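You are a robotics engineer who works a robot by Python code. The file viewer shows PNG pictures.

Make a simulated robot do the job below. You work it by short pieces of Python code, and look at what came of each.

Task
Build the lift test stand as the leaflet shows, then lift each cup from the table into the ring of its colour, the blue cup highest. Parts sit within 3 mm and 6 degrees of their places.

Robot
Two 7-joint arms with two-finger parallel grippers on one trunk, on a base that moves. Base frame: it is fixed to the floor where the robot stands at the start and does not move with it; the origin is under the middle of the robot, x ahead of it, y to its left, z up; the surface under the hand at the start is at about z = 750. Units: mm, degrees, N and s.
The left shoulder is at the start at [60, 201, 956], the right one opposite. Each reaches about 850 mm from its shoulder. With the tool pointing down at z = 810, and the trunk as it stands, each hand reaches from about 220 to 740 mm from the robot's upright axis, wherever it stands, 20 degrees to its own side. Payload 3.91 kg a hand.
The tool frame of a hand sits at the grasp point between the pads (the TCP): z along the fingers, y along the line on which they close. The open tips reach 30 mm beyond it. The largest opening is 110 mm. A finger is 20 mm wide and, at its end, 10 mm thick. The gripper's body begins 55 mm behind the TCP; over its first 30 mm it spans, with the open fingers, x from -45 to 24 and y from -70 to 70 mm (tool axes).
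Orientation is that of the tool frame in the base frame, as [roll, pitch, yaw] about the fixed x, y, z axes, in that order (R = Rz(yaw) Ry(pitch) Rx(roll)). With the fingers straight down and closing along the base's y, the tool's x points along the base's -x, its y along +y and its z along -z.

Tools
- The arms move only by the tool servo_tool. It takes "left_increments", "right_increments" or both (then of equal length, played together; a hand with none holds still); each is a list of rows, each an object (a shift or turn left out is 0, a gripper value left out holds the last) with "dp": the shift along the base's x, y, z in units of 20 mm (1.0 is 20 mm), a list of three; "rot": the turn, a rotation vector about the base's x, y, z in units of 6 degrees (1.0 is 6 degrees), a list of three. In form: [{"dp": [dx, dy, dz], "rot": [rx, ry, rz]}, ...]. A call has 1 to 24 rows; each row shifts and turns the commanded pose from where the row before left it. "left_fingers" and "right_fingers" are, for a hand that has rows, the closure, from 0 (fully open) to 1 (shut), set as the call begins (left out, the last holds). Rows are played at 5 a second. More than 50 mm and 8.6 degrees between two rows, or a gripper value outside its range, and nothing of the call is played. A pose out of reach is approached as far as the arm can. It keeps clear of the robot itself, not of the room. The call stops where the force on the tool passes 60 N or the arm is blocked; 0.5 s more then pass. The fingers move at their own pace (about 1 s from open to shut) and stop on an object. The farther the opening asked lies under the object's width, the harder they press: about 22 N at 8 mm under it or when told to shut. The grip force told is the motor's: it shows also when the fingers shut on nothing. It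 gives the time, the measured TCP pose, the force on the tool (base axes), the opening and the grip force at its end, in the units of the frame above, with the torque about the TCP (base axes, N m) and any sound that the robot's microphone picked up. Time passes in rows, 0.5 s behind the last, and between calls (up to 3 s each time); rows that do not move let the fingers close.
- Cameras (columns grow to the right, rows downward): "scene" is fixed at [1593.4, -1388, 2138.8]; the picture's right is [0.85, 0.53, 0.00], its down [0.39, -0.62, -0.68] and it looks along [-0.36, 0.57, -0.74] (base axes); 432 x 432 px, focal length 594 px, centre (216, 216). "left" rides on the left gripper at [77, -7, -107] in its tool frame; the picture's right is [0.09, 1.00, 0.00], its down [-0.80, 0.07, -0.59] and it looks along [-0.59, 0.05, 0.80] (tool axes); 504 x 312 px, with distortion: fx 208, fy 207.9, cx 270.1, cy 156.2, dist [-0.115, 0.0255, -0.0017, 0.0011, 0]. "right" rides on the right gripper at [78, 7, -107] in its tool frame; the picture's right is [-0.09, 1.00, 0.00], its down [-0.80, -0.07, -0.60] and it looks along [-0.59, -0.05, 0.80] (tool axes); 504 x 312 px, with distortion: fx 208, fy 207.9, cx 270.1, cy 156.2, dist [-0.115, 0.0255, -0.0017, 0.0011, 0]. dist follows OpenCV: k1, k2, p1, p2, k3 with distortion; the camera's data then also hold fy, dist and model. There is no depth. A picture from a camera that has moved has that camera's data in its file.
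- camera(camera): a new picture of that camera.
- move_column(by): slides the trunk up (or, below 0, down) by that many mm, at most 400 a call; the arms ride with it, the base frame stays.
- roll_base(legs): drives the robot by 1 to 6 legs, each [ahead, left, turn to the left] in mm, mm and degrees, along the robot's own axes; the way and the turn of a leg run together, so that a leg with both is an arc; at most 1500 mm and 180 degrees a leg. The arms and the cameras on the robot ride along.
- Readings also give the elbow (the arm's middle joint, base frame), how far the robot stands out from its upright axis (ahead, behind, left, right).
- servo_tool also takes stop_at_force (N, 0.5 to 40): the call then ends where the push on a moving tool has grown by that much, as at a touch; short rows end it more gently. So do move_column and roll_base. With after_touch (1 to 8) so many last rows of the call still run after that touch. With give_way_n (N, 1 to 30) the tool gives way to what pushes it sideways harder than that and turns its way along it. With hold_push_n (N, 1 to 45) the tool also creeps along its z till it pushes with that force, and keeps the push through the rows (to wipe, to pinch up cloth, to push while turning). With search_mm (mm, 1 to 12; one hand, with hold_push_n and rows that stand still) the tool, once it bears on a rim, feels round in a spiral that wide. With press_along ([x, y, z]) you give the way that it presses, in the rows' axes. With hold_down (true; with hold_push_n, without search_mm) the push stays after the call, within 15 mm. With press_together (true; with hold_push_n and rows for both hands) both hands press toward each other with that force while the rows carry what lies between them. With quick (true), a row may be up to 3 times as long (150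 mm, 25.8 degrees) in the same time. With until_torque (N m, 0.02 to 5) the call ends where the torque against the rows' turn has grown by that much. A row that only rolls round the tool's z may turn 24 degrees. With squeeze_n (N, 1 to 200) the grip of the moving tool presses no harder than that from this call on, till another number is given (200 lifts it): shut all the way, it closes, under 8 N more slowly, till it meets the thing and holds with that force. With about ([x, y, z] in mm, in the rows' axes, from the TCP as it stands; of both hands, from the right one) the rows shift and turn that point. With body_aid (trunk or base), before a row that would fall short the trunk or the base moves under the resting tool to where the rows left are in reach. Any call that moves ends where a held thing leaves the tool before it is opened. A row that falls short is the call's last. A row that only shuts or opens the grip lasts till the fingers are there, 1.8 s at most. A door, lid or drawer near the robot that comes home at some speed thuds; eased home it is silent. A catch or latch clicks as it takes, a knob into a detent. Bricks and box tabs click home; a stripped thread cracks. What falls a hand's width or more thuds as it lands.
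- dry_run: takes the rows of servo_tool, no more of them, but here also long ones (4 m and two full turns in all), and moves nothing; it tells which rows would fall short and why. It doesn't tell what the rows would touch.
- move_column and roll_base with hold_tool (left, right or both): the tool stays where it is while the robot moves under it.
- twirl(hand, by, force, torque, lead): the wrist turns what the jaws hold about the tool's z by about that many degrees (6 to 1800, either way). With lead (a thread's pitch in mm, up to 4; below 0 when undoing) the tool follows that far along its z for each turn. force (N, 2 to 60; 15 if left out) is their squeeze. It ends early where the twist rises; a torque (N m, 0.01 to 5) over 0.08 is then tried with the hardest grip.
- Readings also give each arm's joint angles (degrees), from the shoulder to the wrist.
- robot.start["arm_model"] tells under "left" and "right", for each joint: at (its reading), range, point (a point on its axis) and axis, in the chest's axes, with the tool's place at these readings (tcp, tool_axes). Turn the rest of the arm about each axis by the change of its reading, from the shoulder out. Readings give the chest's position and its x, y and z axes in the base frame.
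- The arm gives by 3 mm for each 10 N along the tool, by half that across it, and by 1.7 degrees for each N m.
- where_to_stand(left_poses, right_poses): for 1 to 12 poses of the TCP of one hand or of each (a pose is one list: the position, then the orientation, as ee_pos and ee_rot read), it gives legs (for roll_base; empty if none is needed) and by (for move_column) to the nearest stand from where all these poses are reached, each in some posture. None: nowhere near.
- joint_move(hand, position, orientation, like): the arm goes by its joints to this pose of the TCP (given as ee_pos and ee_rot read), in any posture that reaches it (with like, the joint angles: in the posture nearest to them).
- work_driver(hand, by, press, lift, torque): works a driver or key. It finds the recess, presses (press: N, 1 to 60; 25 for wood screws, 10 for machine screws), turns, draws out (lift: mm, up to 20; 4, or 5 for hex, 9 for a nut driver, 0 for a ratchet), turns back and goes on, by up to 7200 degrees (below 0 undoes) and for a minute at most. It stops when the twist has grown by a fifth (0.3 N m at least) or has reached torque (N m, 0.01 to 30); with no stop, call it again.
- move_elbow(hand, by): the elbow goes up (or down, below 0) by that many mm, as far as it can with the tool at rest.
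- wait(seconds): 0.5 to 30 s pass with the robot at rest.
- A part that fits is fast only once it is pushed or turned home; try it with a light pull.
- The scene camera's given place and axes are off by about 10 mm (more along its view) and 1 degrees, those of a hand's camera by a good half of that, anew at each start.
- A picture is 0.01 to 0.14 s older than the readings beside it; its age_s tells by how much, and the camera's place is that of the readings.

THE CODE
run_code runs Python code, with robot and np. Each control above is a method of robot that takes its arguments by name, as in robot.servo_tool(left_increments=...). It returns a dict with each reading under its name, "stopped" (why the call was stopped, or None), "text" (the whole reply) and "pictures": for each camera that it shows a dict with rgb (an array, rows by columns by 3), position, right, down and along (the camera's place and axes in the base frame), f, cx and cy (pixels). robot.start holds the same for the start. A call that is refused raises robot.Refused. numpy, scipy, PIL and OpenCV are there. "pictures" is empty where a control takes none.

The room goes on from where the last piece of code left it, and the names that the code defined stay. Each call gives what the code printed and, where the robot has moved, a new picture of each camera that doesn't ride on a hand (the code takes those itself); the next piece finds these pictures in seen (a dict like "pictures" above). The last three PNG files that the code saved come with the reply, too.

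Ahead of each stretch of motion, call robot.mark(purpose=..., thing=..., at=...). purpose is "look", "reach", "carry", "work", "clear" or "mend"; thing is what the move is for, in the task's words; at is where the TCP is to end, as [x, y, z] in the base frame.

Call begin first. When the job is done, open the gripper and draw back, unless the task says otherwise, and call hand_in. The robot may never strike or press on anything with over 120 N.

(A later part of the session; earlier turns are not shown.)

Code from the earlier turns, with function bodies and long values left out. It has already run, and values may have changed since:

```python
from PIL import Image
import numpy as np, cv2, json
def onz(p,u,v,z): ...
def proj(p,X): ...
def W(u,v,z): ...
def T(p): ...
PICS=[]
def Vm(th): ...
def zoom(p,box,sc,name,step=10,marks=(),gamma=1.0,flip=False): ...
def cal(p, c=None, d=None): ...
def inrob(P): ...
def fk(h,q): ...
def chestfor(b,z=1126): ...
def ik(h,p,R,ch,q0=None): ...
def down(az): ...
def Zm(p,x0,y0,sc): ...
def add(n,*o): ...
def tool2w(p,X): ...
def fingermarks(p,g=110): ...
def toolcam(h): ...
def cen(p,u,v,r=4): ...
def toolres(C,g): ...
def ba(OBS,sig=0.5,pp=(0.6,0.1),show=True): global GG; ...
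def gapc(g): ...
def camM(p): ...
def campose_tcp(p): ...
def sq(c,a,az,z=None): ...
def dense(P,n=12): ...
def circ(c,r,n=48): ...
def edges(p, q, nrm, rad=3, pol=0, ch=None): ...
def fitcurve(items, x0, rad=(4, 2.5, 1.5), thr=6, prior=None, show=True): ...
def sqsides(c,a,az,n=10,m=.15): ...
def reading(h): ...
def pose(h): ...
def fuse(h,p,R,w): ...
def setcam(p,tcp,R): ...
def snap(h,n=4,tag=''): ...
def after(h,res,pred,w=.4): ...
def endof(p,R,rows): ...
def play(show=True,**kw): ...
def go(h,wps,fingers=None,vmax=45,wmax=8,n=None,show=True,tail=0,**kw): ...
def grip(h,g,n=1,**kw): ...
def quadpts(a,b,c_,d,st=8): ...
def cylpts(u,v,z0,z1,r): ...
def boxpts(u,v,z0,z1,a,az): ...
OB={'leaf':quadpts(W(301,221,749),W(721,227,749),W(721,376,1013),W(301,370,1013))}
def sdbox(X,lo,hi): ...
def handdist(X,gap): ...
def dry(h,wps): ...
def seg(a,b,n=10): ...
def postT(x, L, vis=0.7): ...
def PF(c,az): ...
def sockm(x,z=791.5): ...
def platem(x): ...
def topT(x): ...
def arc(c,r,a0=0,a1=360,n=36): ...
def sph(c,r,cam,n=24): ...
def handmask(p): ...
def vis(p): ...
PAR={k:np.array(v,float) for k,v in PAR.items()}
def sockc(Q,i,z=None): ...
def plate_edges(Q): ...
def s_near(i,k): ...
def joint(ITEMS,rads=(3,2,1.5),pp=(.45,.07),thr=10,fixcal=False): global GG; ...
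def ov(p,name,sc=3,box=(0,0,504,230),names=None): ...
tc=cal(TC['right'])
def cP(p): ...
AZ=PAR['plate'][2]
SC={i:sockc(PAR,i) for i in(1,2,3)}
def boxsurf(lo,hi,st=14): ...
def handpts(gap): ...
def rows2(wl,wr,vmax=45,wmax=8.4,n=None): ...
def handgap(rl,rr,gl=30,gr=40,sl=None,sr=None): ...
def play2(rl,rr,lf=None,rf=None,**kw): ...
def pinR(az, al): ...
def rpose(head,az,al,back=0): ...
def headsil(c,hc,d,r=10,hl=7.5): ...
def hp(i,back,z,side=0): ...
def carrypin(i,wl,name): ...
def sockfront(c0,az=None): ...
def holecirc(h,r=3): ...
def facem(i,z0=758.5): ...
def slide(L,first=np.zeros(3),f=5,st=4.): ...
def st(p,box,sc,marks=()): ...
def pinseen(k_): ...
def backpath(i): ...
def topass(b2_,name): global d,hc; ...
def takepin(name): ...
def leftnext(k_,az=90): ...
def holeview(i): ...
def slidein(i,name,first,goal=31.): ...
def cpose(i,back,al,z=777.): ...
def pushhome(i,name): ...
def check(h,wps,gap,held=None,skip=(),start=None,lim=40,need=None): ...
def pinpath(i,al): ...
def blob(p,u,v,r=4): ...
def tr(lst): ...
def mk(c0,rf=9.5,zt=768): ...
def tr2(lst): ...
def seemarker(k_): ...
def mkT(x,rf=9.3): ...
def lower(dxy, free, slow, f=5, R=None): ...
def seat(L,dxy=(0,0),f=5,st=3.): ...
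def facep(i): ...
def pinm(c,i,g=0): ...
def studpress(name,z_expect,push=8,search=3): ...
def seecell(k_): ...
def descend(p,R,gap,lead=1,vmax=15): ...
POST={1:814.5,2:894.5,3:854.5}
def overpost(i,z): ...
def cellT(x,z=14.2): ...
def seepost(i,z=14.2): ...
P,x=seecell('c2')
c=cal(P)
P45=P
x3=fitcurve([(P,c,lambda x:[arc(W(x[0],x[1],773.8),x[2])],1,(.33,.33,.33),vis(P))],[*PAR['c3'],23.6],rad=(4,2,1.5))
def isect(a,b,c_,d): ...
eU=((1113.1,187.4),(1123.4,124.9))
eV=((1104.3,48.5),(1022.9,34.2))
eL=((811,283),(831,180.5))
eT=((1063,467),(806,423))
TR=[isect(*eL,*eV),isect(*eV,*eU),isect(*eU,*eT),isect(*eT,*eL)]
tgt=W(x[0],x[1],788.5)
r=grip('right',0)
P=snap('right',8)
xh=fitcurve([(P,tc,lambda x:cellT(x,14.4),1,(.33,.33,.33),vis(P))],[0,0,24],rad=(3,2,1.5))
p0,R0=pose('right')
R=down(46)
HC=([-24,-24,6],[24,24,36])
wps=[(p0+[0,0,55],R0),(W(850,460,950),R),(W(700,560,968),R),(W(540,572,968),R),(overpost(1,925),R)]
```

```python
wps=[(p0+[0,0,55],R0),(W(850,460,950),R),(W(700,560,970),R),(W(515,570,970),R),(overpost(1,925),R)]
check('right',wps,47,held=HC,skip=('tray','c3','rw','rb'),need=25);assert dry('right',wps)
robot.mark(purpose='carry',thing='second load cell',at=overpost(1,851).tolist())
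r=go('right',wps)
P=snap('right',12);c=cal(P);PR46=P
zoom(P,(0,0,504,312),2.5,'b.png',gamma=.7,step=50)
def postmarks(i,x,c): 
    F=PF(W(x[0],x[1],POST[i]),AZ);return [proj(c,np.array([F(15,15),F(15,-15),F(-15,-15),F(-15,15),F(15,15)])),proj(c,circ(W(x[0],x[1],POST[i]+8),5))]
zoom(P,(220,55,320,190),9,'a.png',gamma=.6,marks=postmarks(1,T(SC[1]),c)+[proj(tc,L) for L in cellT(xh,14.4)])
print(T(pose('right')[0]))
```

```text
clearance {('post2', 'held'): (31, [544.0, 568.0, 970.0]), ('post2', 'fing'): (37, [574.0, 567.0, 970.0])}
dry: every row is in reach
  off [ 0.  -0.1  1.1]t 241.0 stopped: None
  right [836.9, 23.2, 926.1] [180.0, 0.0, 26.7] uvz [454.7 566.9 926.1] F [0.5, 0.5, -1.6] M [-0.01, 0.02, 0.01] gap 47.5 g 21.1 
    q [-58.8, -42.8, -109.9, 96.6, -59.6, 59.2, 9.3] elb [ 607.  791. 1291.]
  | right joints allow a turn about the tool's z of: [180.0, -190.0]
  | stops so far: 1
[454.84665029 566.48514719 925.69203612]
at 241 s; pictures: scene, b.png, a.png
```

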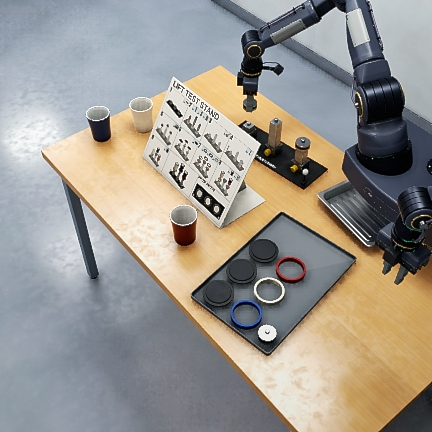

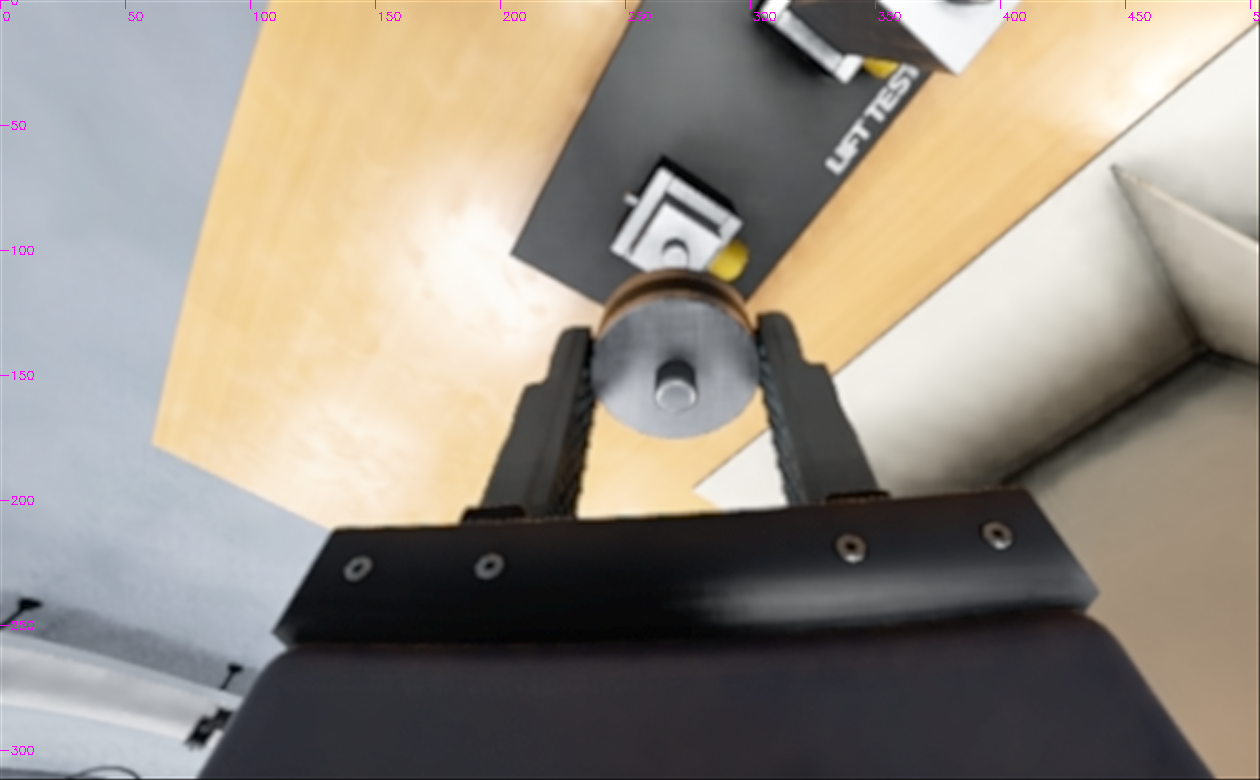

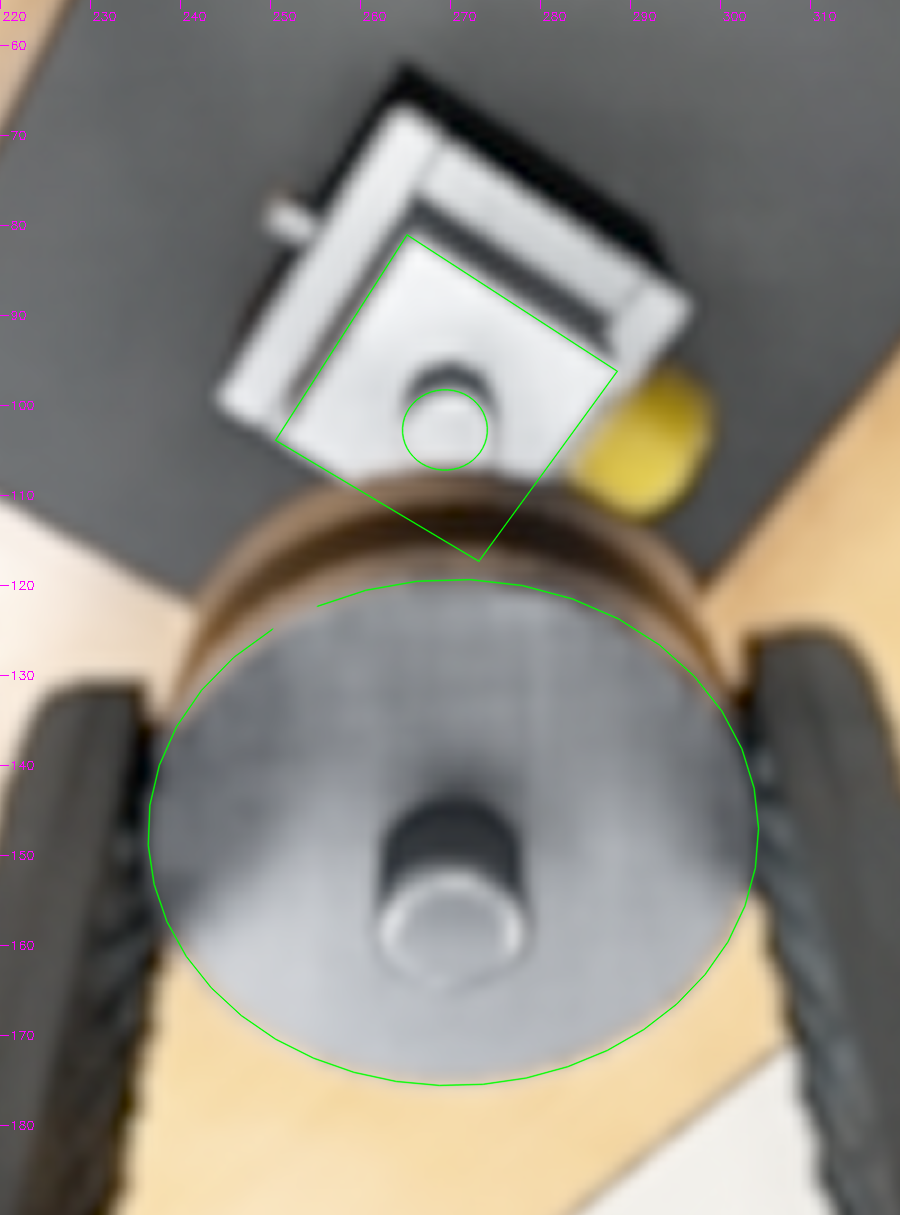

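```python
def setdown(name,xy,zs,R,above=12,force=10,past=4,skip=(),gap=47,need=10):
    p1=np.r_[xy[:2],zs+above];p2=np.r_[xy[:2],zs-past]
    check('right',[(p1,R),(np.r_[xy[:2],zs],R)],gap,skip=skip,need=need,lim=30)
    robot.mark(purpose='carry',thing=name,at=np.r_[xy[:2],zs].tolist())
    r_=go('right',[(p1,R)],vmax=22)
    assert not r_['stopped']
    e=(reading('right')[0]-p1)
    p=pose('right')[0];d=p2-p;n=int(np.ceil(-d[2]/3.5));rows=[]
    for k_ in range(n): rows.append({'dp':(np.r_[d[:2] if k_==0 else [0,0],d[2]/n]/20).tolist()})
    r_=play(right_increments=rows,stop_at_force=force)
    print('z',r_['right_ee_pos'][2],'expected',zs);return r_
R=down(46)
xy_=SC[1][:2]+R.apply([0,.5,0])[:2]-R.apply([0.1,-.2,0])[:2]
r=setdown('second load cell',xy_,850.8,R,skip=('post1','s1','pin1'))
P=snap('right',8);zoom(P,(200,55,340,200),6,'a.png',gamma=.7);print(T(pose('right')[0]))
```

```text
clearance {}
  off [ 0.  -0.3  0.1]t 242.3 stopped: None
  right [837.1, 22.3, 862.9] [180.0, 0.0, 26.7] uvz [455.2 566.1 862.9] F [0.4, 0.2, -2.9] M [0.01, 0.03, -0.01] gap 47.5 g 22.4 
    q [-63.6, -49.8, -117.0, 95.6, -66.9, 54.0, 13.0] elb [ 583.  785. 1252.]
  | right joints allow a turn about the tool's z of: [170.0, -190.0]
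  | stops so far: 1
  off [-0.5 -0.2  3.8]t 244.2 stopped: stopped in row 5 (right hand): the force on the tool changed by as much as was asked; the commanded pose now lies on the row's line, as far along as the tool got
  right [836.6, 22.4, 850.6] [179.9, 0.1, 26.8] uvz [454.7 566.1 850.6] F [-0.2, -1.6, 0.5] M [-0.03, 0.02, -0.01] gap 47.5 g 21.6 
    q [-64.4, -51.2, -118.3, 95.3, -68.4, 53.1, 13.6] elb [ 583.  783. 1244.]
  | right joints allow a turn about the tool's z of: [170.0, -190.0]
  | stops so far: 1
  | stopped in row 5 (right hand): the force on the tool changed by as much as was asked; the commanded pose now lies on the row's line, as far along as the tool got
z 850.6 expected 850.8
[454.61425953 566.18344291 850.75669004]
at 244 s; pictures: scene, a.png
```

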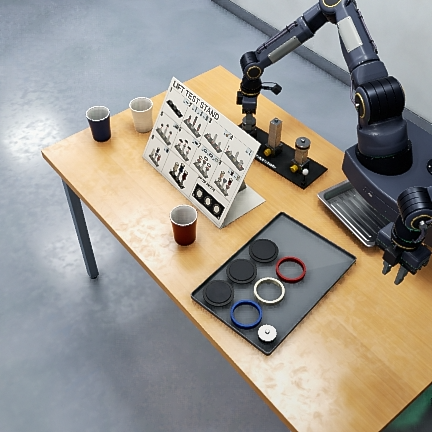

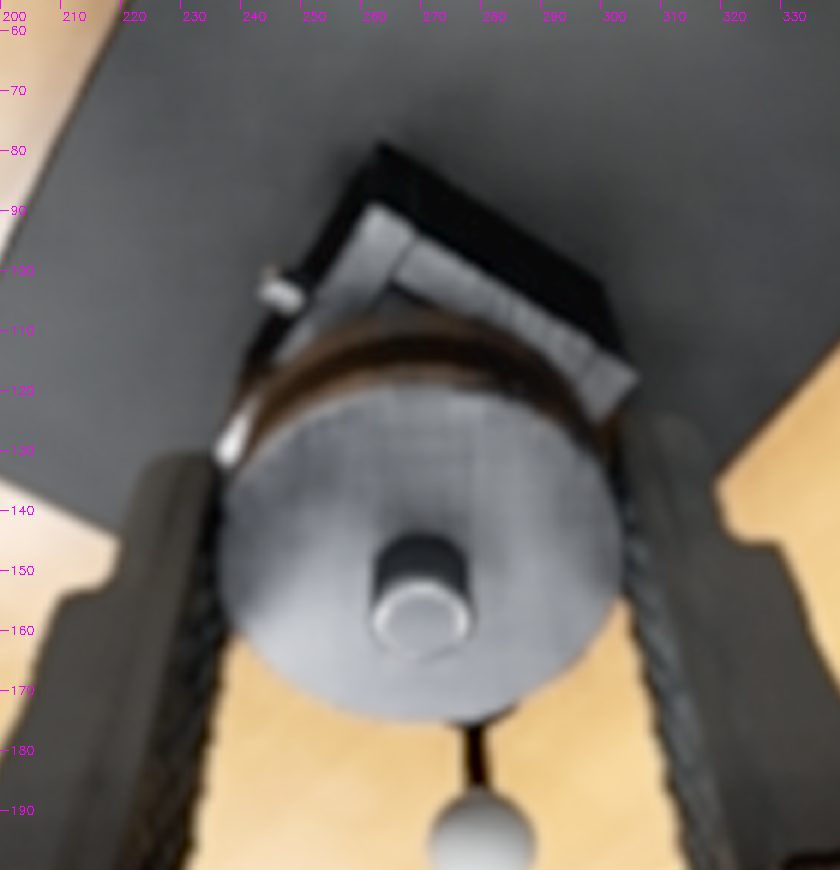

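```python
OB['cell1']=np.r_[cylpts(454.7,566.5,814.5,836.5,24),cylpts(454.7,566.5,836.5,845,5)]
p0,R0=pose('right');R=down(46)
hov=W(*PAR['c3'],848)
wps=[(p0+[0,0,60],R0),(W(505,570,962),R),(W(700,560,962),R),(W(860,450,940),R),(hov,R)]
check('right',wps,56,skip=('cell1','post1','s1'),need=25);assert dry('right',wps)
robot.mark(purpose='clear',thing='second load cell',at=(p0+[0,0,60]).tolist())
grip('right',56,show=False)
robot.mark(purpose='reach',thing='third load cell',at=W(*PAR['c3'],788.5).tolist())
r=go('right',wps)
P,x=seecell('c3');c=cal(P);P47=P
mk_=[proj(c,seg(W(*TR[i],763),W(*TR[(i+1)%4],763),40)) for i in range(2)]+[proj(c,circ(W(*PAR[k_],768.4),42.2)) for k_ in('rw','rb')]
zoom(P,(60,0,480,240),3,'b.png',gamma=.7,step=20,marks=mk_)
print(T(pose('right')[0]))
```

```text
clearance {('post2', 'fing'): (28, [589.0, 566.0, 962.0]), ('pin1', 'fing'): (32, [455.0, 566.0, 851.0])}
dry: every row is in reach
  off [ 0.8  0.9 -1.2]t 251.2 stopped: None
  right [1281.3, -637.2, 846.8] [-180.0, 0.0, 26.4] uvz [1092.9   91.1  846.8] F [0.7, 1.2, -0.1] M [0.01, -0.02, 0.0] gap 56.3 g 0.1 
    q [-26.0, 88.5, -29.8, 35.6, 12.6, 65.1, 60.6] elb [1009.  363. 1187.]
  | right joints allow a turn about the tool's z of: [120.0, -250.0]
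  | stops so far: 1
fit [1092.75   90.64   24.02] n [36] med 0.11
[1092.52437657   90.5284426   847.11692117]
at 251 s; pictures: scene, a.png, b.png
```

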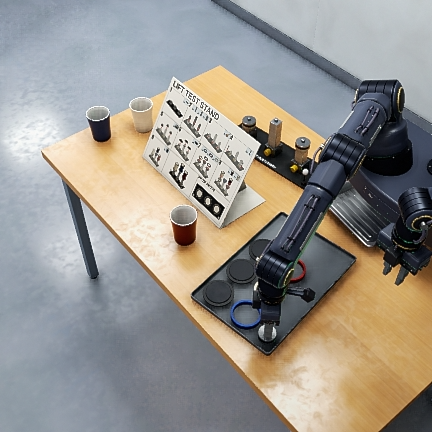

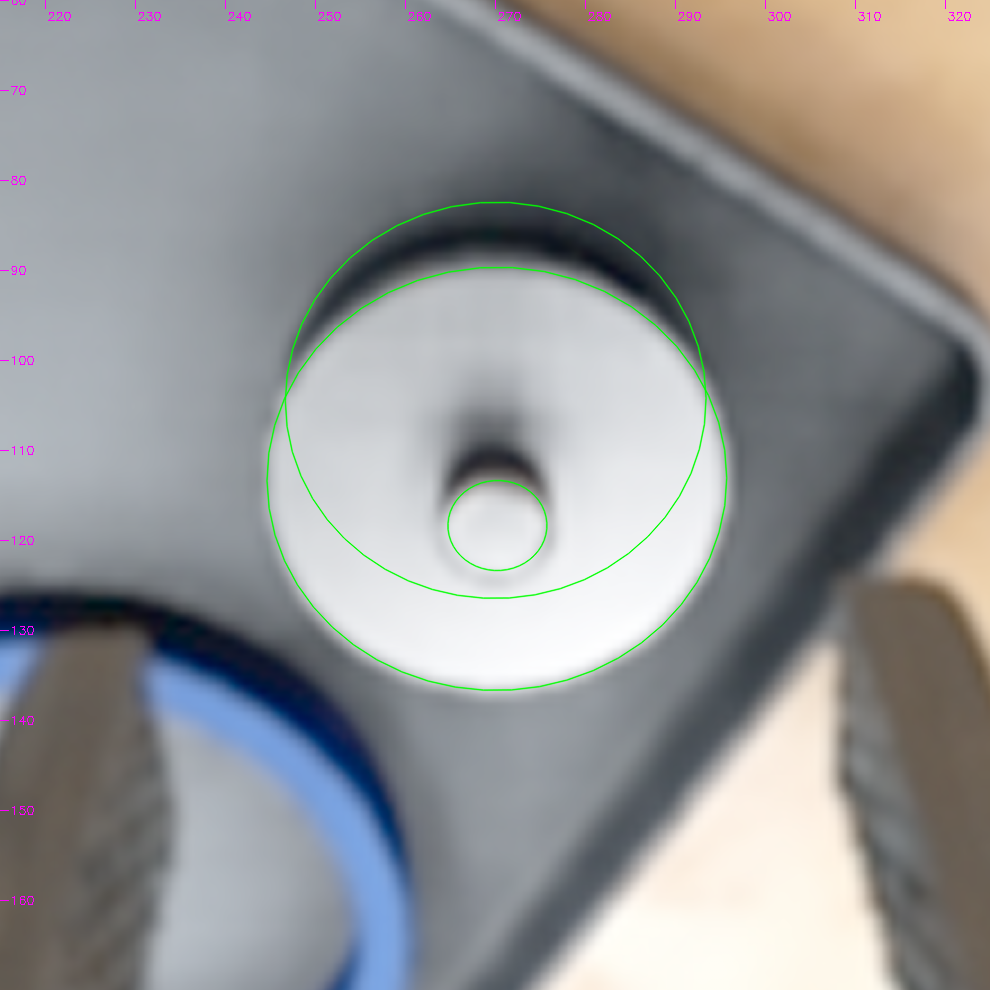

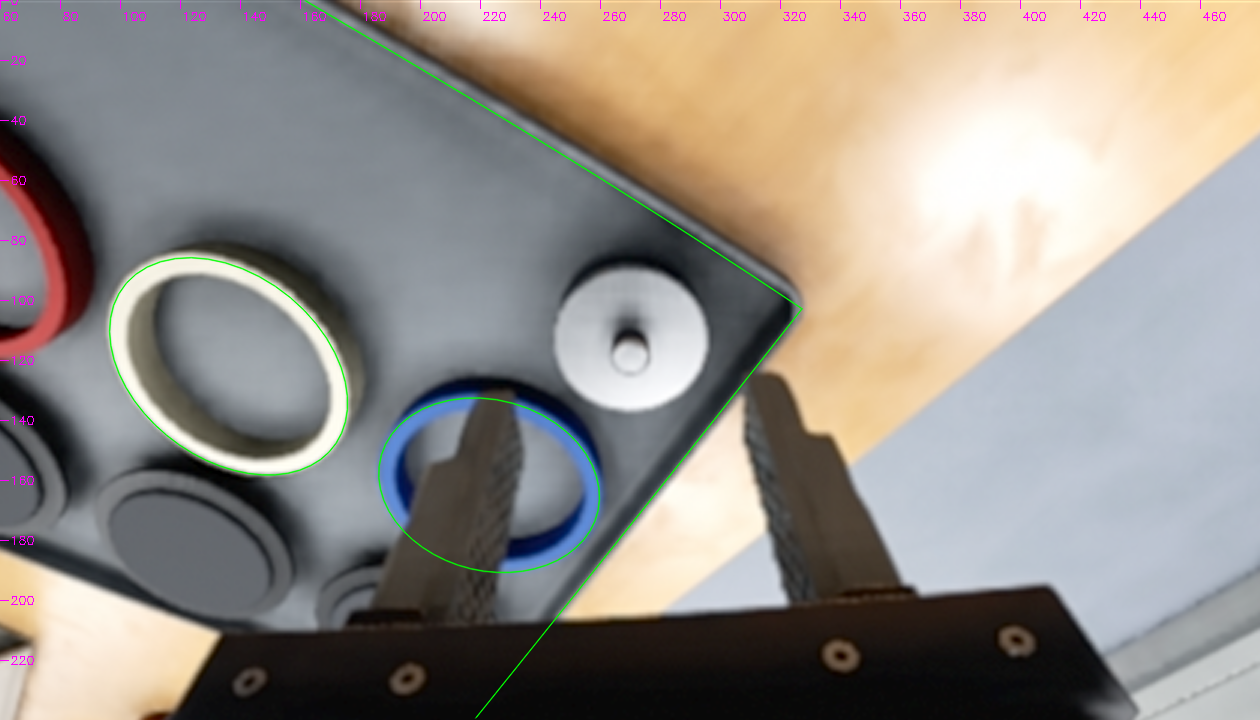

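```python
c45=cal(P45)
def rimfit(z):
    out=[]
    for PP,cc in((P45,c45),(P47,c)):
        f=lambda x:[seg(W(1030,x[0],z),W(1125,x[1],z),40)]
        pts=[(365,149.5),(350,161.8),(319,187.5),(303,200.3)] if PP is P45 else [(322,112),(307,132),(290,151),(275,168.5)]
        out.append([T(onz(cc,*q,z))[:2] for q in pts])
    a=np.concatenate(out);k_=np.polyfit(a[:,0],a[:,1],1);return k_,np.polyval(k_,1100),(a[:,1]-np.polyval(k_,a[:,0])).round(1)
for z in(758,762,766,770): print(z,rimfit(z))
for z in(762,766):
    print(z,'+u inner',[T(onz(c,*q,z)).round(1)[:2] for q in((262.5,60),(300,84.5),(319,97.5))],'floor edge -v',[T(onz(c,*q,752)).round(1)[:2] for q in((316,104),(290,137),(267,168))])
```

```text
758 (array([   0.16782311, -141.85157983]), np.float64(42.75384077808721), array([-0.8, -0.7, -1.5, -1.6,  1. , -0.1,  1.4,  2.3]))
762 (array([   0.16636611, -137.57181409]), np.float64(45.43091057990458), array([ 0.1,  0.1, -0.7, -0.8,  0.2, -0.9,  0.6,  1.4]))
766 (array([   0.1646147 , -132.96948722]), np.float64(48.106685459339616), array([ 0.9,  1. ,  0.1, -0.1, -0.5, -1.6, -0.2,  0.5]))
770 (array([   0.16253458, -128.00624459]), np.float64(50.78179549892812), array([ 1.8,  1.8,  0.9,  0.6, -1.2, -2.4, -1.1, -0.4]))
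762 +u inner [array([1123.6,  126.3]), array([1129.8,   86.2]), array([1133.2,   63.5])] floor edge -v [array([1125.3,   56.3]), array([1079.3,   49. ]), array([1028. ,   39.3])]
766 +u inner [array([1124.3,  126.7]), array([1130.4,   87.5]), array([1133.6,   65.2])] floor edge -v [array([1125.3,   56.3]), array([1079.3,   49. ]), array([1028. ,   39.3])]
at 251 s; pictures: none, as the robot has not moved
```

```python
eV=((1100,51.3),(1028,39.0));eU=((1112.6,187.4),(1129.2,87))
TR=[isect(*eL,*eV),isect(*eV,*eU),isect(*eU,*eT),isect(*eT,*eL)];print(np.round(TR))
OB['tray']=np.concatenate([seg(W(*TR[i],z),W(*TR[(i+1)%4],z),200) for i in range(4) for z in(756,764)])
R=down(48);tgt=W(x[0],x[1],789.5)
check('right',[(tgt,R)],56,skip=('c3',),need=3);assert dry('right',[(tgt,R)])
robot.mark(purpose='reach',thing='third load cell',at=tgt.tolist())
r=go('right',[(tgt,R)],vmax=16)
assert not r['stopped'] and np.linalg.norm(reading('right')[0]-tgt)<3
r=grip('right',0)
P=snap('right',8);zoom(P,(200,70,340,200),6,'a.png',gamma=.6);print(T(pose('right')[0]))
zp=pose('right')[0][2]
xh=fitcurve([(P,tc,lambda x:cellT(x,zp-773.8),1,(.33,.33,.33),vis(P))],[0,0,24],rad=(3,2,1.5))
```

```text
[[ 864.   11.]
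 [1134.   57.]
 [1066.  468.]
 [ 784.  419.]]
clearance {('tray', 'fing'): (4, [1093.0, 91.0, 790.0]), ('rb', 'fing'): (11, [1093.0, 91.0, 790.0])}
dry: every row is in reach
  off [-0.9 -0.2 -0.2]t 252.9 stopped: None
  right [1280.1, -637.8, 789.3] [-180.0, -0.1, 28.4] uvz [1091.9   90.1  789.3] F [0.2, 0.0, -1.1] M [0.01, -0.01, 0.0] gap 56.3 g 0.0 
    q [-22.7, 96.0, -29.2, 29.4, 12.1, 63.1, 59.5] elb [1011.  359. 1137.]
  | right joints allow a turn about the tool's z of: [120.0, -240.0]
  | stops so far: 1
  off [-0.7  0.   0.2]t 254.2 stopped: None
  right [1280.1, -637.6, 789.7] [179.9, -0.1, 28.3] uvz [1091.9   90.3  789.7] F [-0.3, 0.8, 0.2] M [0.04, 0.03, -0.03] gap 47.4 g 22.1 
    q [-22.7, 95.8, -29.1, 29.7, 12.1, 62.9, 59.4] elb [1009.  357. 1139.]
  | right joints allow a turn about the tool's z of: [120.0, -240.0]
  | stops so far: 1
[1092.47858796   90.66305923  789.42092409]
fit [-0.87 -0.31 24.14] n [24] med 0.03
at 254 s; pictures: scene, a.png
```

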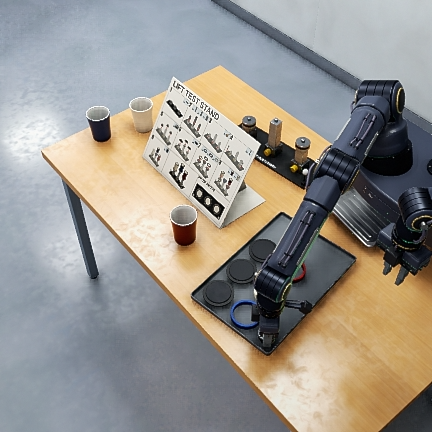

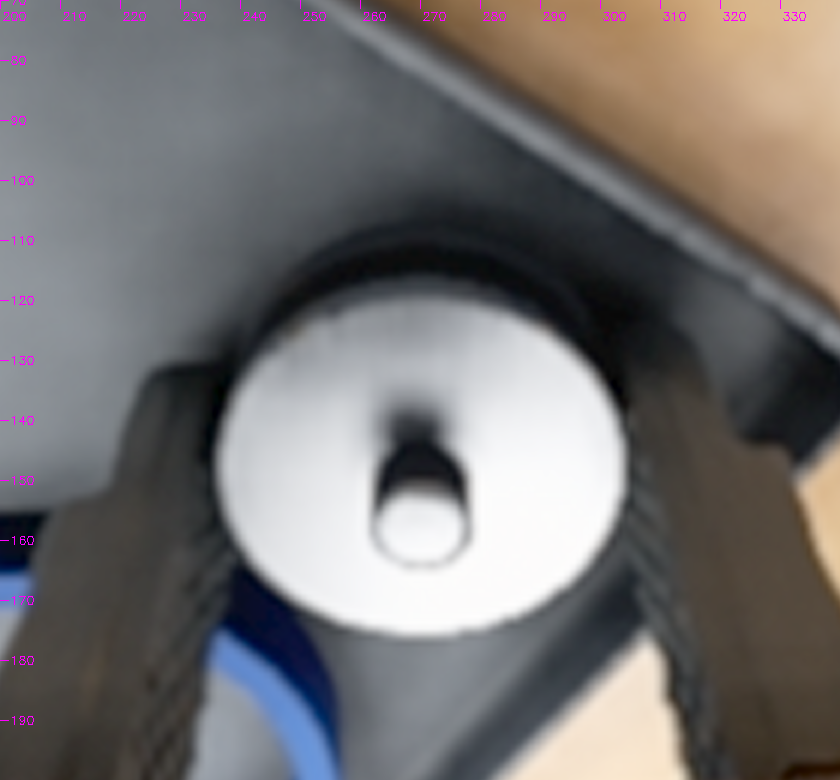

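```python
OB.pop('c3',None)
p0,R0=pose('right');R=R0
R=down(48)
wps=[(p0+[0,0,55],R0),(W(850,470,975),R),(W(700,565,1003),R),(overpost(2,1003),R)]
check('right',wps,47,held=HC,skip=('tray','rb'),need=25);assert dry('right',wps)
robot.mark(purpose='carry',thing='third load cell',at=overpost(2,932).tolist())
r=go('right',wps)
P=snap('right',12);c=cal(P);PR48=P
zoom(P,(0,0,504,312),2.5,'b.png',gamma=.7,step=50)
zoom(P,(220,55,320,190),9,'a.png',gamma=.6,marks=postmarks(2,T(SC[2]),c)+[proj(tc,L) for L in cellT(xh,15.6)])
print(T(pose('right')[0]))
```

```text
clearance {}
dry: every row is in reach
  off [-2.1  3.2 -0.1]t 259.7 stopped: None
  right [947.6, 3.8, 1002.9] [-179.9, 0.3, 28.8] uvz [ 565.6  585.3 1002.9] F [-0.3, 0.2, -1.5] M [0.01, -0.02, 0.05] gap 47.4 g 21.9 
    q [-34.7, -44.4, -74.6, 119.3, -62.8, 71.5, 22.3] elb [ 667.  864. 1306.]
  | right joints allow a turn about the tool's z of: [260.0, -200.0]
  | stops so far: 1
[ 566.44742058  584.53218502 1002.71280083]
at 260 s; pictures: scene, b.png, a.png
```

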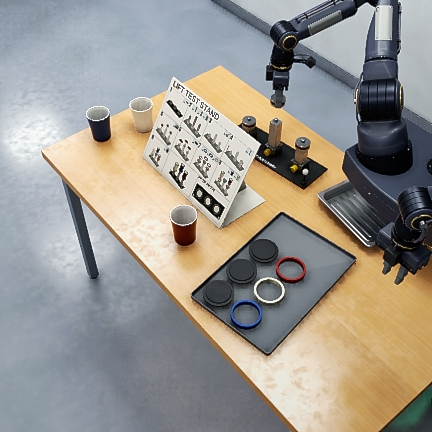

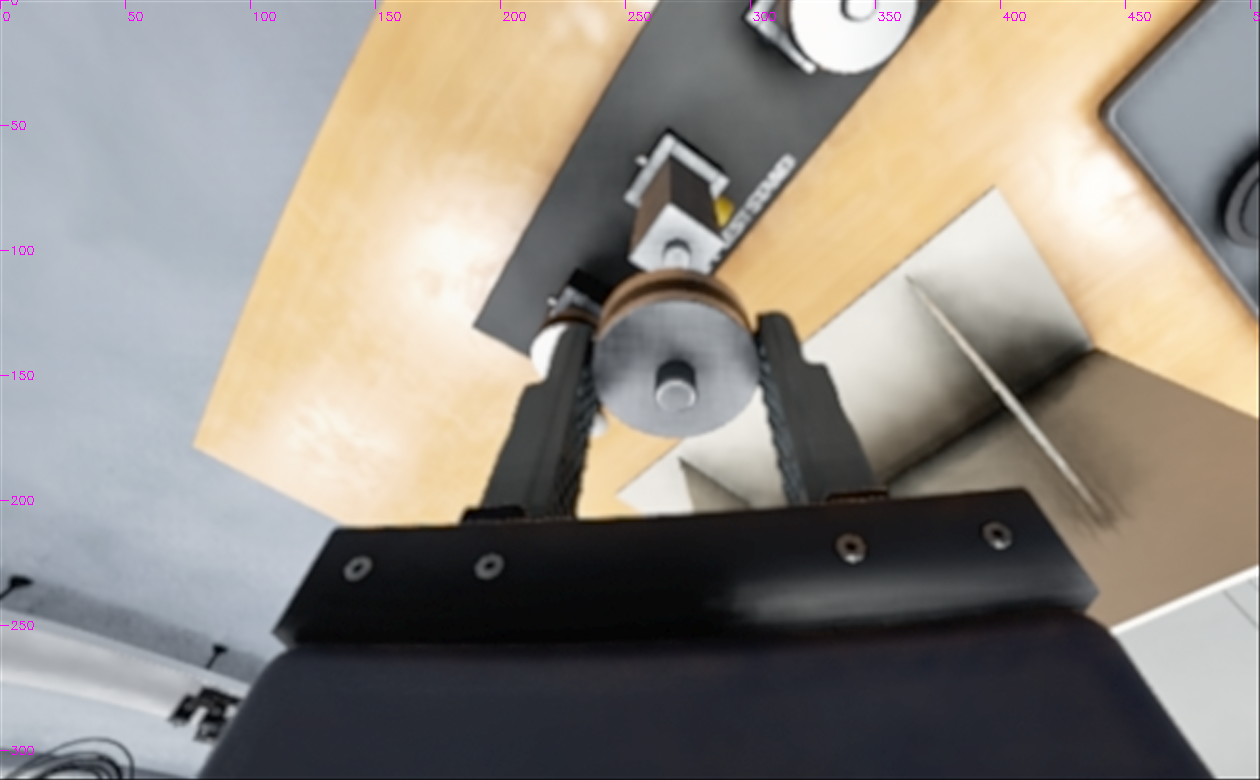

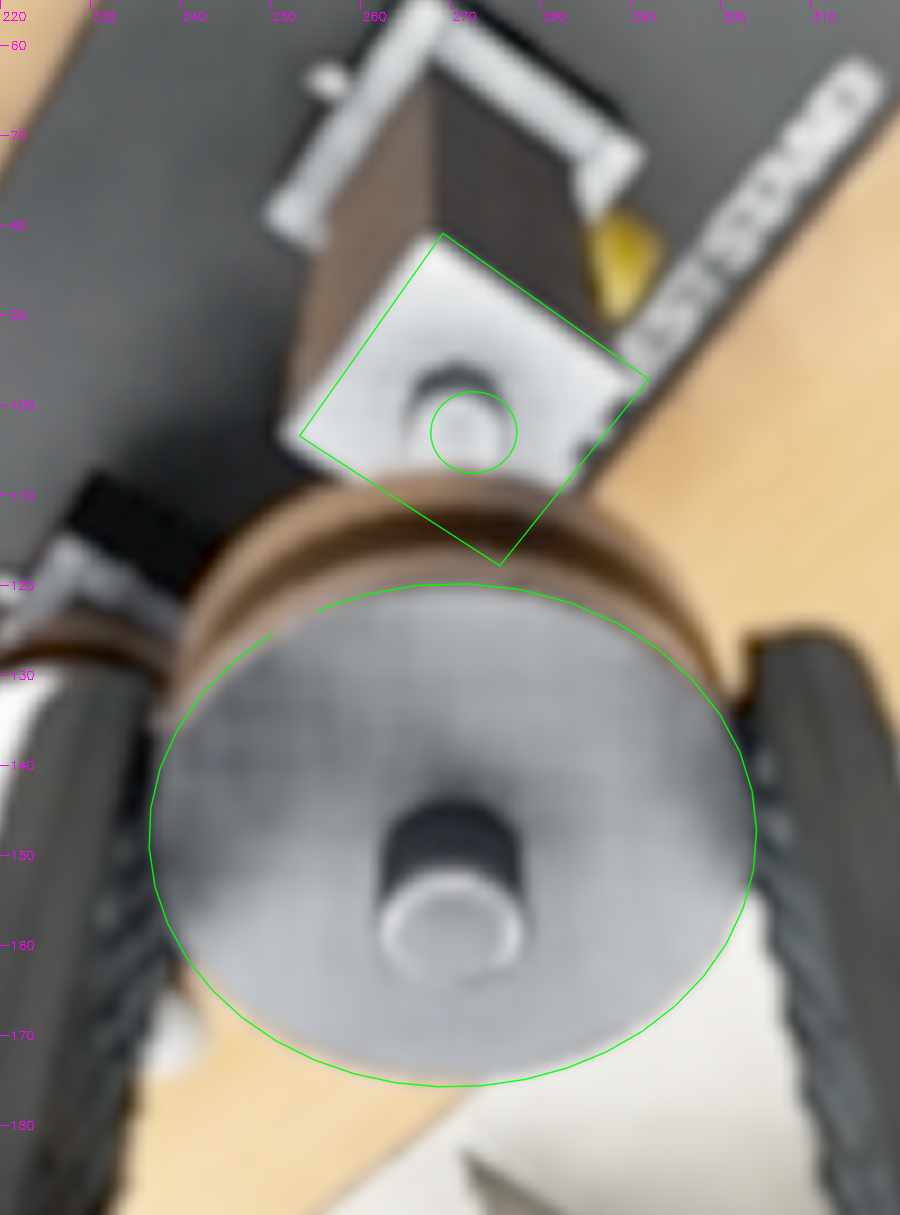

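```python
P=snap('right',12);c=cal(P)
print(T(P['raw'][0]),T(PR48['raw'][0]),T(reading('right')[0]),T(pose('right')[0]))
def pm2(i):
    def f(x):
        F=PF(W(x[0],x[1],POST[i]),AZ);return [seg(F(15,-13),F(15,13)),seg(F(13,15),F(-13,15))]
    return f
for sg in (0,):
    xp=fitcurve([(P,c,pm2(2),0)],T(SC[2])[:2],rad=(3,2,1.5))
zoom(P,(240,65,300,125),14,'a.png',gamma=.6,marks=postmarks(2,xp,c)+[proj(c,L) for L in pm2(2)(xp)])
xp1=fitcurve([(PR46,cal(PR46),pm2(1),0)],T(SC[1])[:2],rad=(2,1.5))
print(T(SC[1]),T(SC[2]))
```

```text
[ 568.41493689  582.74739446 1002.27600276] [ 568.41493689  582.74739446 1002.27600276] [ 565.6041993   585.29709527 1002.9       ] [ 566.44742058  584.53218502 1002.71280083]
fit [567.29 584.33] n [20] med 0.03
fit [455.19 566.52] n [20] med 0.01
[454.65941602 566.97378974 794.41395066] [568.64323673 583.00172937 794.41395066]
at 260 s; pictures: a.png
```

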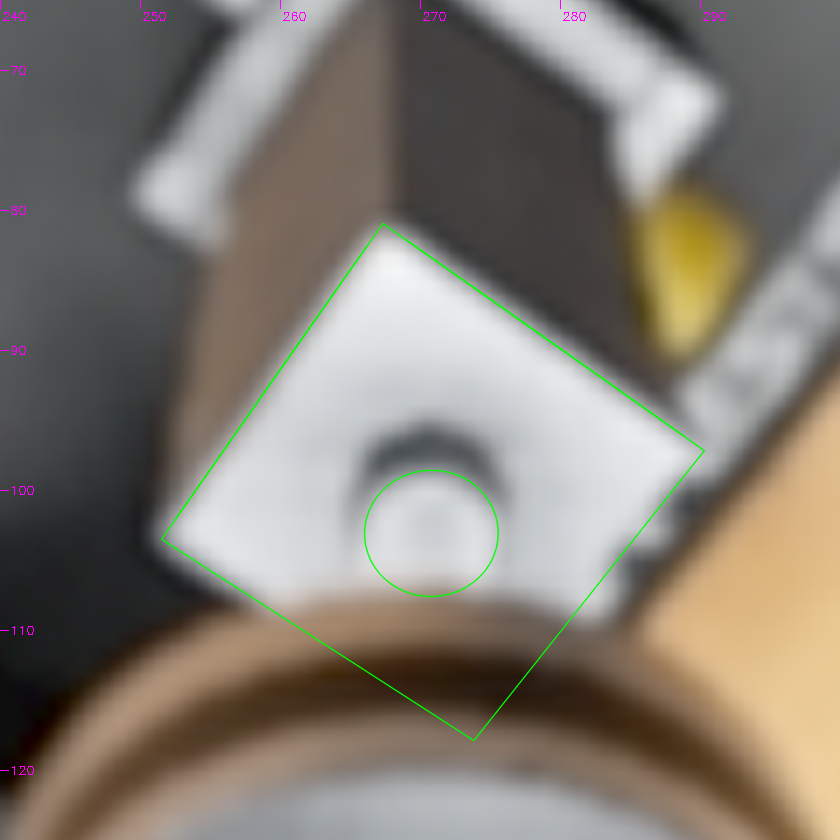

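```python
def resync(P,w=.7):
    a,R_=campose_tcp(robot.camera(camera='right')['pictures']['right'])
    fuse('right',a,R_,w);setcam(P,*pose('right'));return cal(P)
c=resync(P,.85)
xp=fitcurve([(P,c,pm2(2),0)],T(SC[2])[:2],rad=(3,2,1.5))
print(T(pose('right')[0]),(pose('right')[1]*down(48).inv()).as_rotvec(degrees=True))
R=down(48)
xy_=W(*xp,0)[:2]-R.apply([-.7,-.3,0])[:2]
r=setdown('third load cell',xy_,931.8,R,skip=('post2',))
P=snap('right',8);zoom(P,(200,55,340,200),6,'a.png',gamma=.7);print(T(pose('right')[0]))
```

```text
Traceback (most recent call last):
  File "code102", line 4, in <module>
    c=resync(P,.85)
  File "code102", line 2, in resync
    a,R_=campose_tcp(robot.camera(camera='right')['pictures']['right'])
         ~~~~~~~~~~~^^^^^^^^^^^^^^^^^^^^^^^^^^^^^^^^^^^^^^^^^^^^^^^^^^^
  File "code21", line 7, in campose_tcp
    t=TC[p['hand']];R=Rot.from_matrix(camM(p)@camM(t).T);return p['position']-R.apply(t['position']),R
         ~^^^^^^^^
KeyError: 'hand'
at 260 s; pictures: none, as the robot has not moved
```

```python
def resync(P,w=.7):
    q=dict(robot.camera(camera='right')['pictures']['right']);q['hand']='right';a,R_=campose_tcp(q)
    fuse('right',a,R_,w);setcam(P,*pose('right'));return cal(P)
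c=resync(P,.85)
xp=fitcurve([(P,c,pm2(2),0)],T(SC[2])[:2],rad=(3,2,1.5))
print(T(pose('right')[0]),(pose('right')[1]*down(48).inv()).as_rotvec(degrees=True))
assert np.linalg.norm(xp-T(SC[2])[:2])<2.5
R=down(48)
xy_=W(*xp,0)[:2]-R.apply([-.7,-.3,0])[:2]
r=setdown('third load cell',xy_,931.8,R,skip=('post2',))
P=snap('right',8);zoom(P,(200,55,340,200),6,'a.png',gamma=.7);print(T(pose('right')[0]))
```

```text
fit [569.06 582.93] n [20] med 0.01
[ 568.11980944  583.01511304 1002.34152247] [-0.01838576  0.29683463  0.29396194]
clearance {}
  off [1.6 0.4 0.7]t 261.1 stopped: None
  right [952.4, 0.9, 944.5] [-179.9, 0.1, 28.4] uvz [571.1 584.2 944.5] F [0.4, 0.3, -1.8] M [0.02, -0.01, -0.01] gap 47.4 g 22.1 
    q [-41.3, -47.6, -87.2, 121.8, -71.9, 64.5, 27.4] elb [ 647.  859. 1285.]
  | right joints allow a turn about the tool's z of: [180.0, -200.0]
  | stops so far: 1
  off [ 1.2 -0.4  4.2]t 262.4 stopped: None
  right [952.0, 0.1, 932.0] [-179.7, 0.2, 28.4] uvz [571.  583.3 932. ] F [0.0, 1.0, 6.9] M [0.13, -0.02, -0.02] gap 47.4 g 21.7 
    q [-43.4, -48.4, -90.3, 121.7, -74.2, 63.2, 28.6] elb [ 638.  855. 1280.]
  | right joints allow a turn about the tool's z of: [180.0, -200.0]
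  | stops so far: 1
z 932.0 expected 931.8
[570.44206427 583.13162336 931.72537201]
at 262 s; pictures: scene, a.png
```

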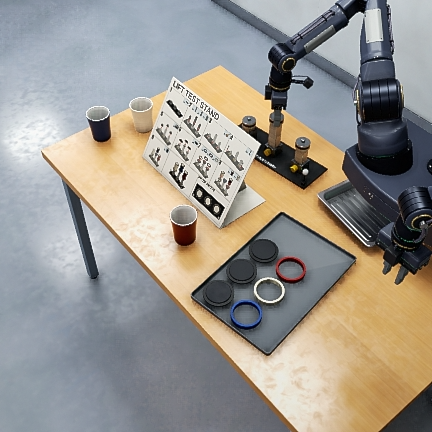

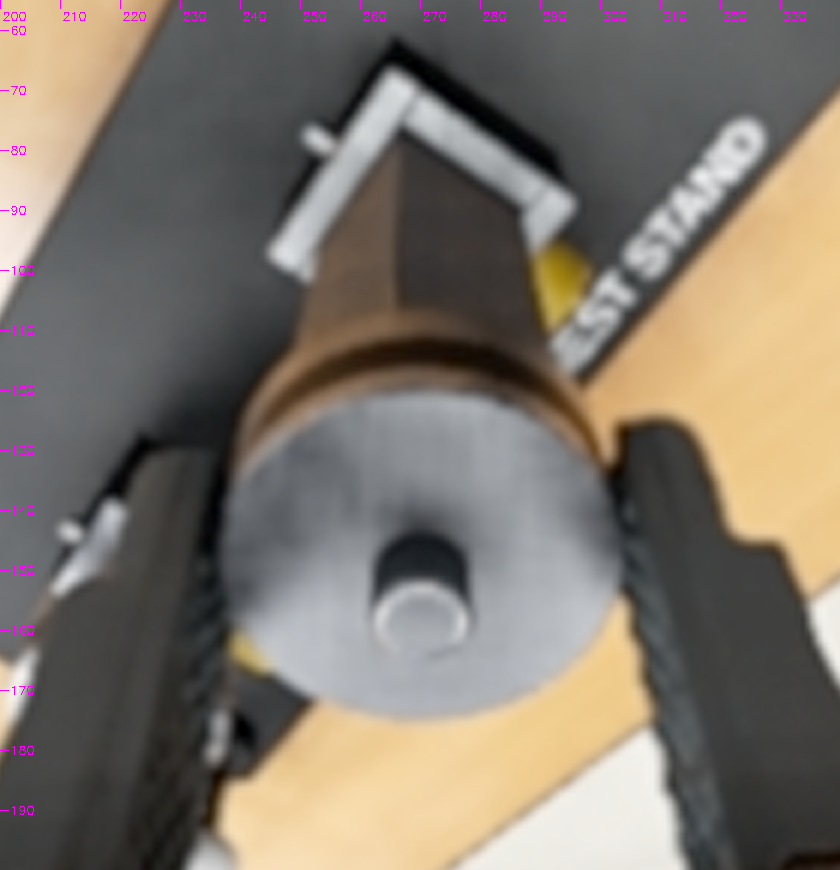

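```python
OB['cell2']=np.r_[cylpts(569,583,894.5,916.5,24),cylpts(569,583,916.5,925,5)]
PL={'l1':(872,268),'l2':(888,171),'l3':(906,72)}
for p in PICS:
    if p['hand']=='scene': continue
    try: cc=cal(p)
    except Exception as e: continue
    s=''
    for k_,q in PL.items():
        X=W(*q,764);a=proj(cc,X[None])[0];d=X-cc['position']
        if d@cc['along']>0.4*np.linalg.norm(d) and 10<a[0]<494 and 5<a[1]<205: s+=f' {k_} {a.round()} d{np.linalg.norm(d):.0f}'
    if s: print(p['id'],p['hand'],T(np.array(cc['position'])).round(),s)
```

```text
2 right [ 428.  144. 1082.]  l1 [14. 19.] d560
3 right [ 437.  122. 1003.]  l1 [50. 96.] d517
4 left [ 215.  892. 1338.]  l1 [406. 205.] d1073
7 left [1244.  726. 1338.]  l1 [158. 158.] d822 l2 [169. 178.] d873 l3 [178. 196.] d933
8 right [ 861.  780. 1247.]  l1 [287. 194.] d704
10 left [1253.  504. 1337.]  l1 [137.  97.] d727 l2 [150. 126.] d757 l3 [162. 151.] d797
11 right [ 870.  555. 1246.]  l1 [279. 137.] d562 l2 [287. 164.] d617 l3 [293. 188.] d684
13 right [ 834.  448. 1053.]  l1 [283. 142.] d342 l2 [285. 186.] d404
14 right [832. 446. 987.]  l1 [287. 167.] d288
23 right [1016.  342.  974.]  l1 [86.  6.] d265 l2 [ 94. 105.] d300 l3 [103. 169.] d359
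24 right [1017.  342.  927.]  l2 [ 63. 124.] d269 l3 [ 82. 192.] d334
27 left [1042.  425.  981.]  l1 [132. 145.] d317 l2 [161. 197.] d368
28 left [1043.  424.  934.]  l1 [110. 168.] d287
30 right [ 800.  475. 1109.]  l1 [161.  76.] d409 l2 [123.  99.] d468 l3 [ 92. 120.] d541
31 right [ 812.  472. 1038.]  l1 [139.  85.] d347 l2 [ 97. 112.] d414 l3 [ 64. 135.] d494
34 right [ 809.  474. 1045.]  l1 [141.  85.] d354 l2 [ 99. 112.] d421 l3 [ 67. 134.] d500
36 right [ 809.  474. 1045.]  l1 [141.  85.] d354 l2 [ 99. 112.] d421 l3 [ 67. 134.] d500
42 left [1064.  305.  979.]  l1 [79. 45.] d291 l2 [122. 130.] d309 l3 [155. 188.] d354
43 left [1067.  305.  934.]  l1 [33. 53.] d261 l2 [ 96. 150.] d281
46 right [ 801.  476. 1108.]  l1 [160.  75.] d408 l2 [122.  99.] d468 l3 [ 91. 120.] d541
47 right [ 809.  473. 1043.]  l1 [140.  84.] d352 l2 [ 98. 111.] d419 l3 [ 66. 134.] d498
49 right [ 809.  472. 1043.]  l1 [140.  84.] d352 l2 [ 98. 111.] d418 l3 [ 65. 134.] d498
53 left [827. 481. 979.]  l1 [289. 189.] d306
58 right [ 800.  475. 1110.]  l1 [160.  74.] d409 l2 [122.  97.] d468 l3 [ 90. 118.] d541
59 right [ 810.  474. 1044.]  l1 [139.  84.] d353 l2 [ 98. 111.] d420 l3 [ 65. 134.] d499
61 right [ 810.  473. 1044.]  l1 [139.  84.] d352 l2 [ 97. 111.] d419 l3 [ 65. 134.] d498
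73 right [1009.  384.  969.]  l1 [79. 41.] d272 l2 [ 83. 126.] d319 l3 [ 90. 182.] d387
76 right [916. 468. 952.]  l1 [227. 193.] d278
81 right [1135.  215.  949.]  l1 [ 83. 160.] d326 l2 [157. 196.] d312
85 right [1155.  146.  954.]  l1 [ 48. 153.] d362 l2 [124. 184.] d329
at 262 s; pictures: none, as the robot has not moved
```

```python
def platL(u,v,g,n=48): return [circ(W(u,v,g[0]),g[1],n)[:-1],circ(W(u,v,g[2]),g[3],n)[:-1]]
g0=[762,43,766,35]
ims=[]
for i,k_ in((14,'l1'),(24,'l2'),(43,'l1'),(43,'l2'),(81,'l1'),(85,'l2'),(23,'l3'),(28,'l1')):
    p=PICS[i];cc=cal(p);a=proj(cc,W(*PL[k_],764)[None])[0]
    ims.append(zoom(p,(a[0]-50,a[1]-50,a[0]+50,a[1]+50),4,None,gamma=.5,step=20,marks=[proj(cc,L) for L in platL(*PL[k_],g0)][:0]))
Image.fromarray(np.vstack([np.hstack([m[:399,:399] for m in ims[:4]]),np.hstack([m[:399,:399] for m in ims[4:]])])).save('a.png')
zoom(PICS[3],(0,50,120,150),9,'b.png',gamma=.5)
zoom(PICS[3],(230,85,330,155),11,'c.png',gamma=.7)
```

```text
Traceback (most recent call last):
  File "code105", line 6, in <module>
    ims.append(zoom(p,(a[0]-50,a[1]-50,a[0]+50,a[1]+50),4,None,gamma=.5,step=20,marks=[proj(cc,L) for L in platL(*PL[k_],g0)][:0]))
               ~~~~^^^^^^^^^^^^^^^^^^^^^^^^^^^^^^^^^^^^^^^^^^^^^^^^^^^^^^^^^^^^^^^^^^^^^^^^^^^^^^^^^^^^^^^^^^^^^^^^^^^^^^^^^^^^^^^
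  File "code11", line 9, in zoom
    im=cv2.remap(im,x0+g[1]/sc,y0+g[0]/sc,cv2.INTER_CUBIC).clip(0,255).astype(np.uint8).copy()
       ~~~~~~~~~^^^^^^^^^^^^^^^^^^^^^^^^^^^^^^^^^^^^^^^^^^
cv2.error: OpenCV(4.12.0) /io/opencv/modules/imgproc/src/imgwarp.cpp:1821: error: (-215:Assertion failed) ((map1.type() == CV_32FC2 || map1.type() == CV_16SC2) && map2.empty()) || (map1.type() == CV_32FC1 && map2.type() == CV_32FC1) in function 'remap'
at 262 s; pictures: none, as the robot has not moved
```

```python
ims=[]
for i,k_ in((14,'l1'),(24,'l2'),(43,'l1'),(43,'l2'),(81,'l1'),(85,'l2'),(23,'l3'),(28,'l1')):
    p=PICS[i];cc=cal(p);a=[int(t) for t in proj(cc,W(*PL[k_],764)[None])[0]]
    ims.append(zoom(p,(a[0]-50,a[1]-50,a[0]+50,a[1]+50),4,None,gamma=.5,step=20))
Image.fromarray(np.vstack([np.hstack(ims[:4]),np.hstack(ims[4:])])).save('a.png')
zoom(PICS[3],(0,50,120,150),9,'b.png',gamma=.5)
zoom(PICS[3],(230,85,330,155),11,'c.png',gamma=.7)
```

```text
at 262 s; pictures: a.png, b.png, c.png
```

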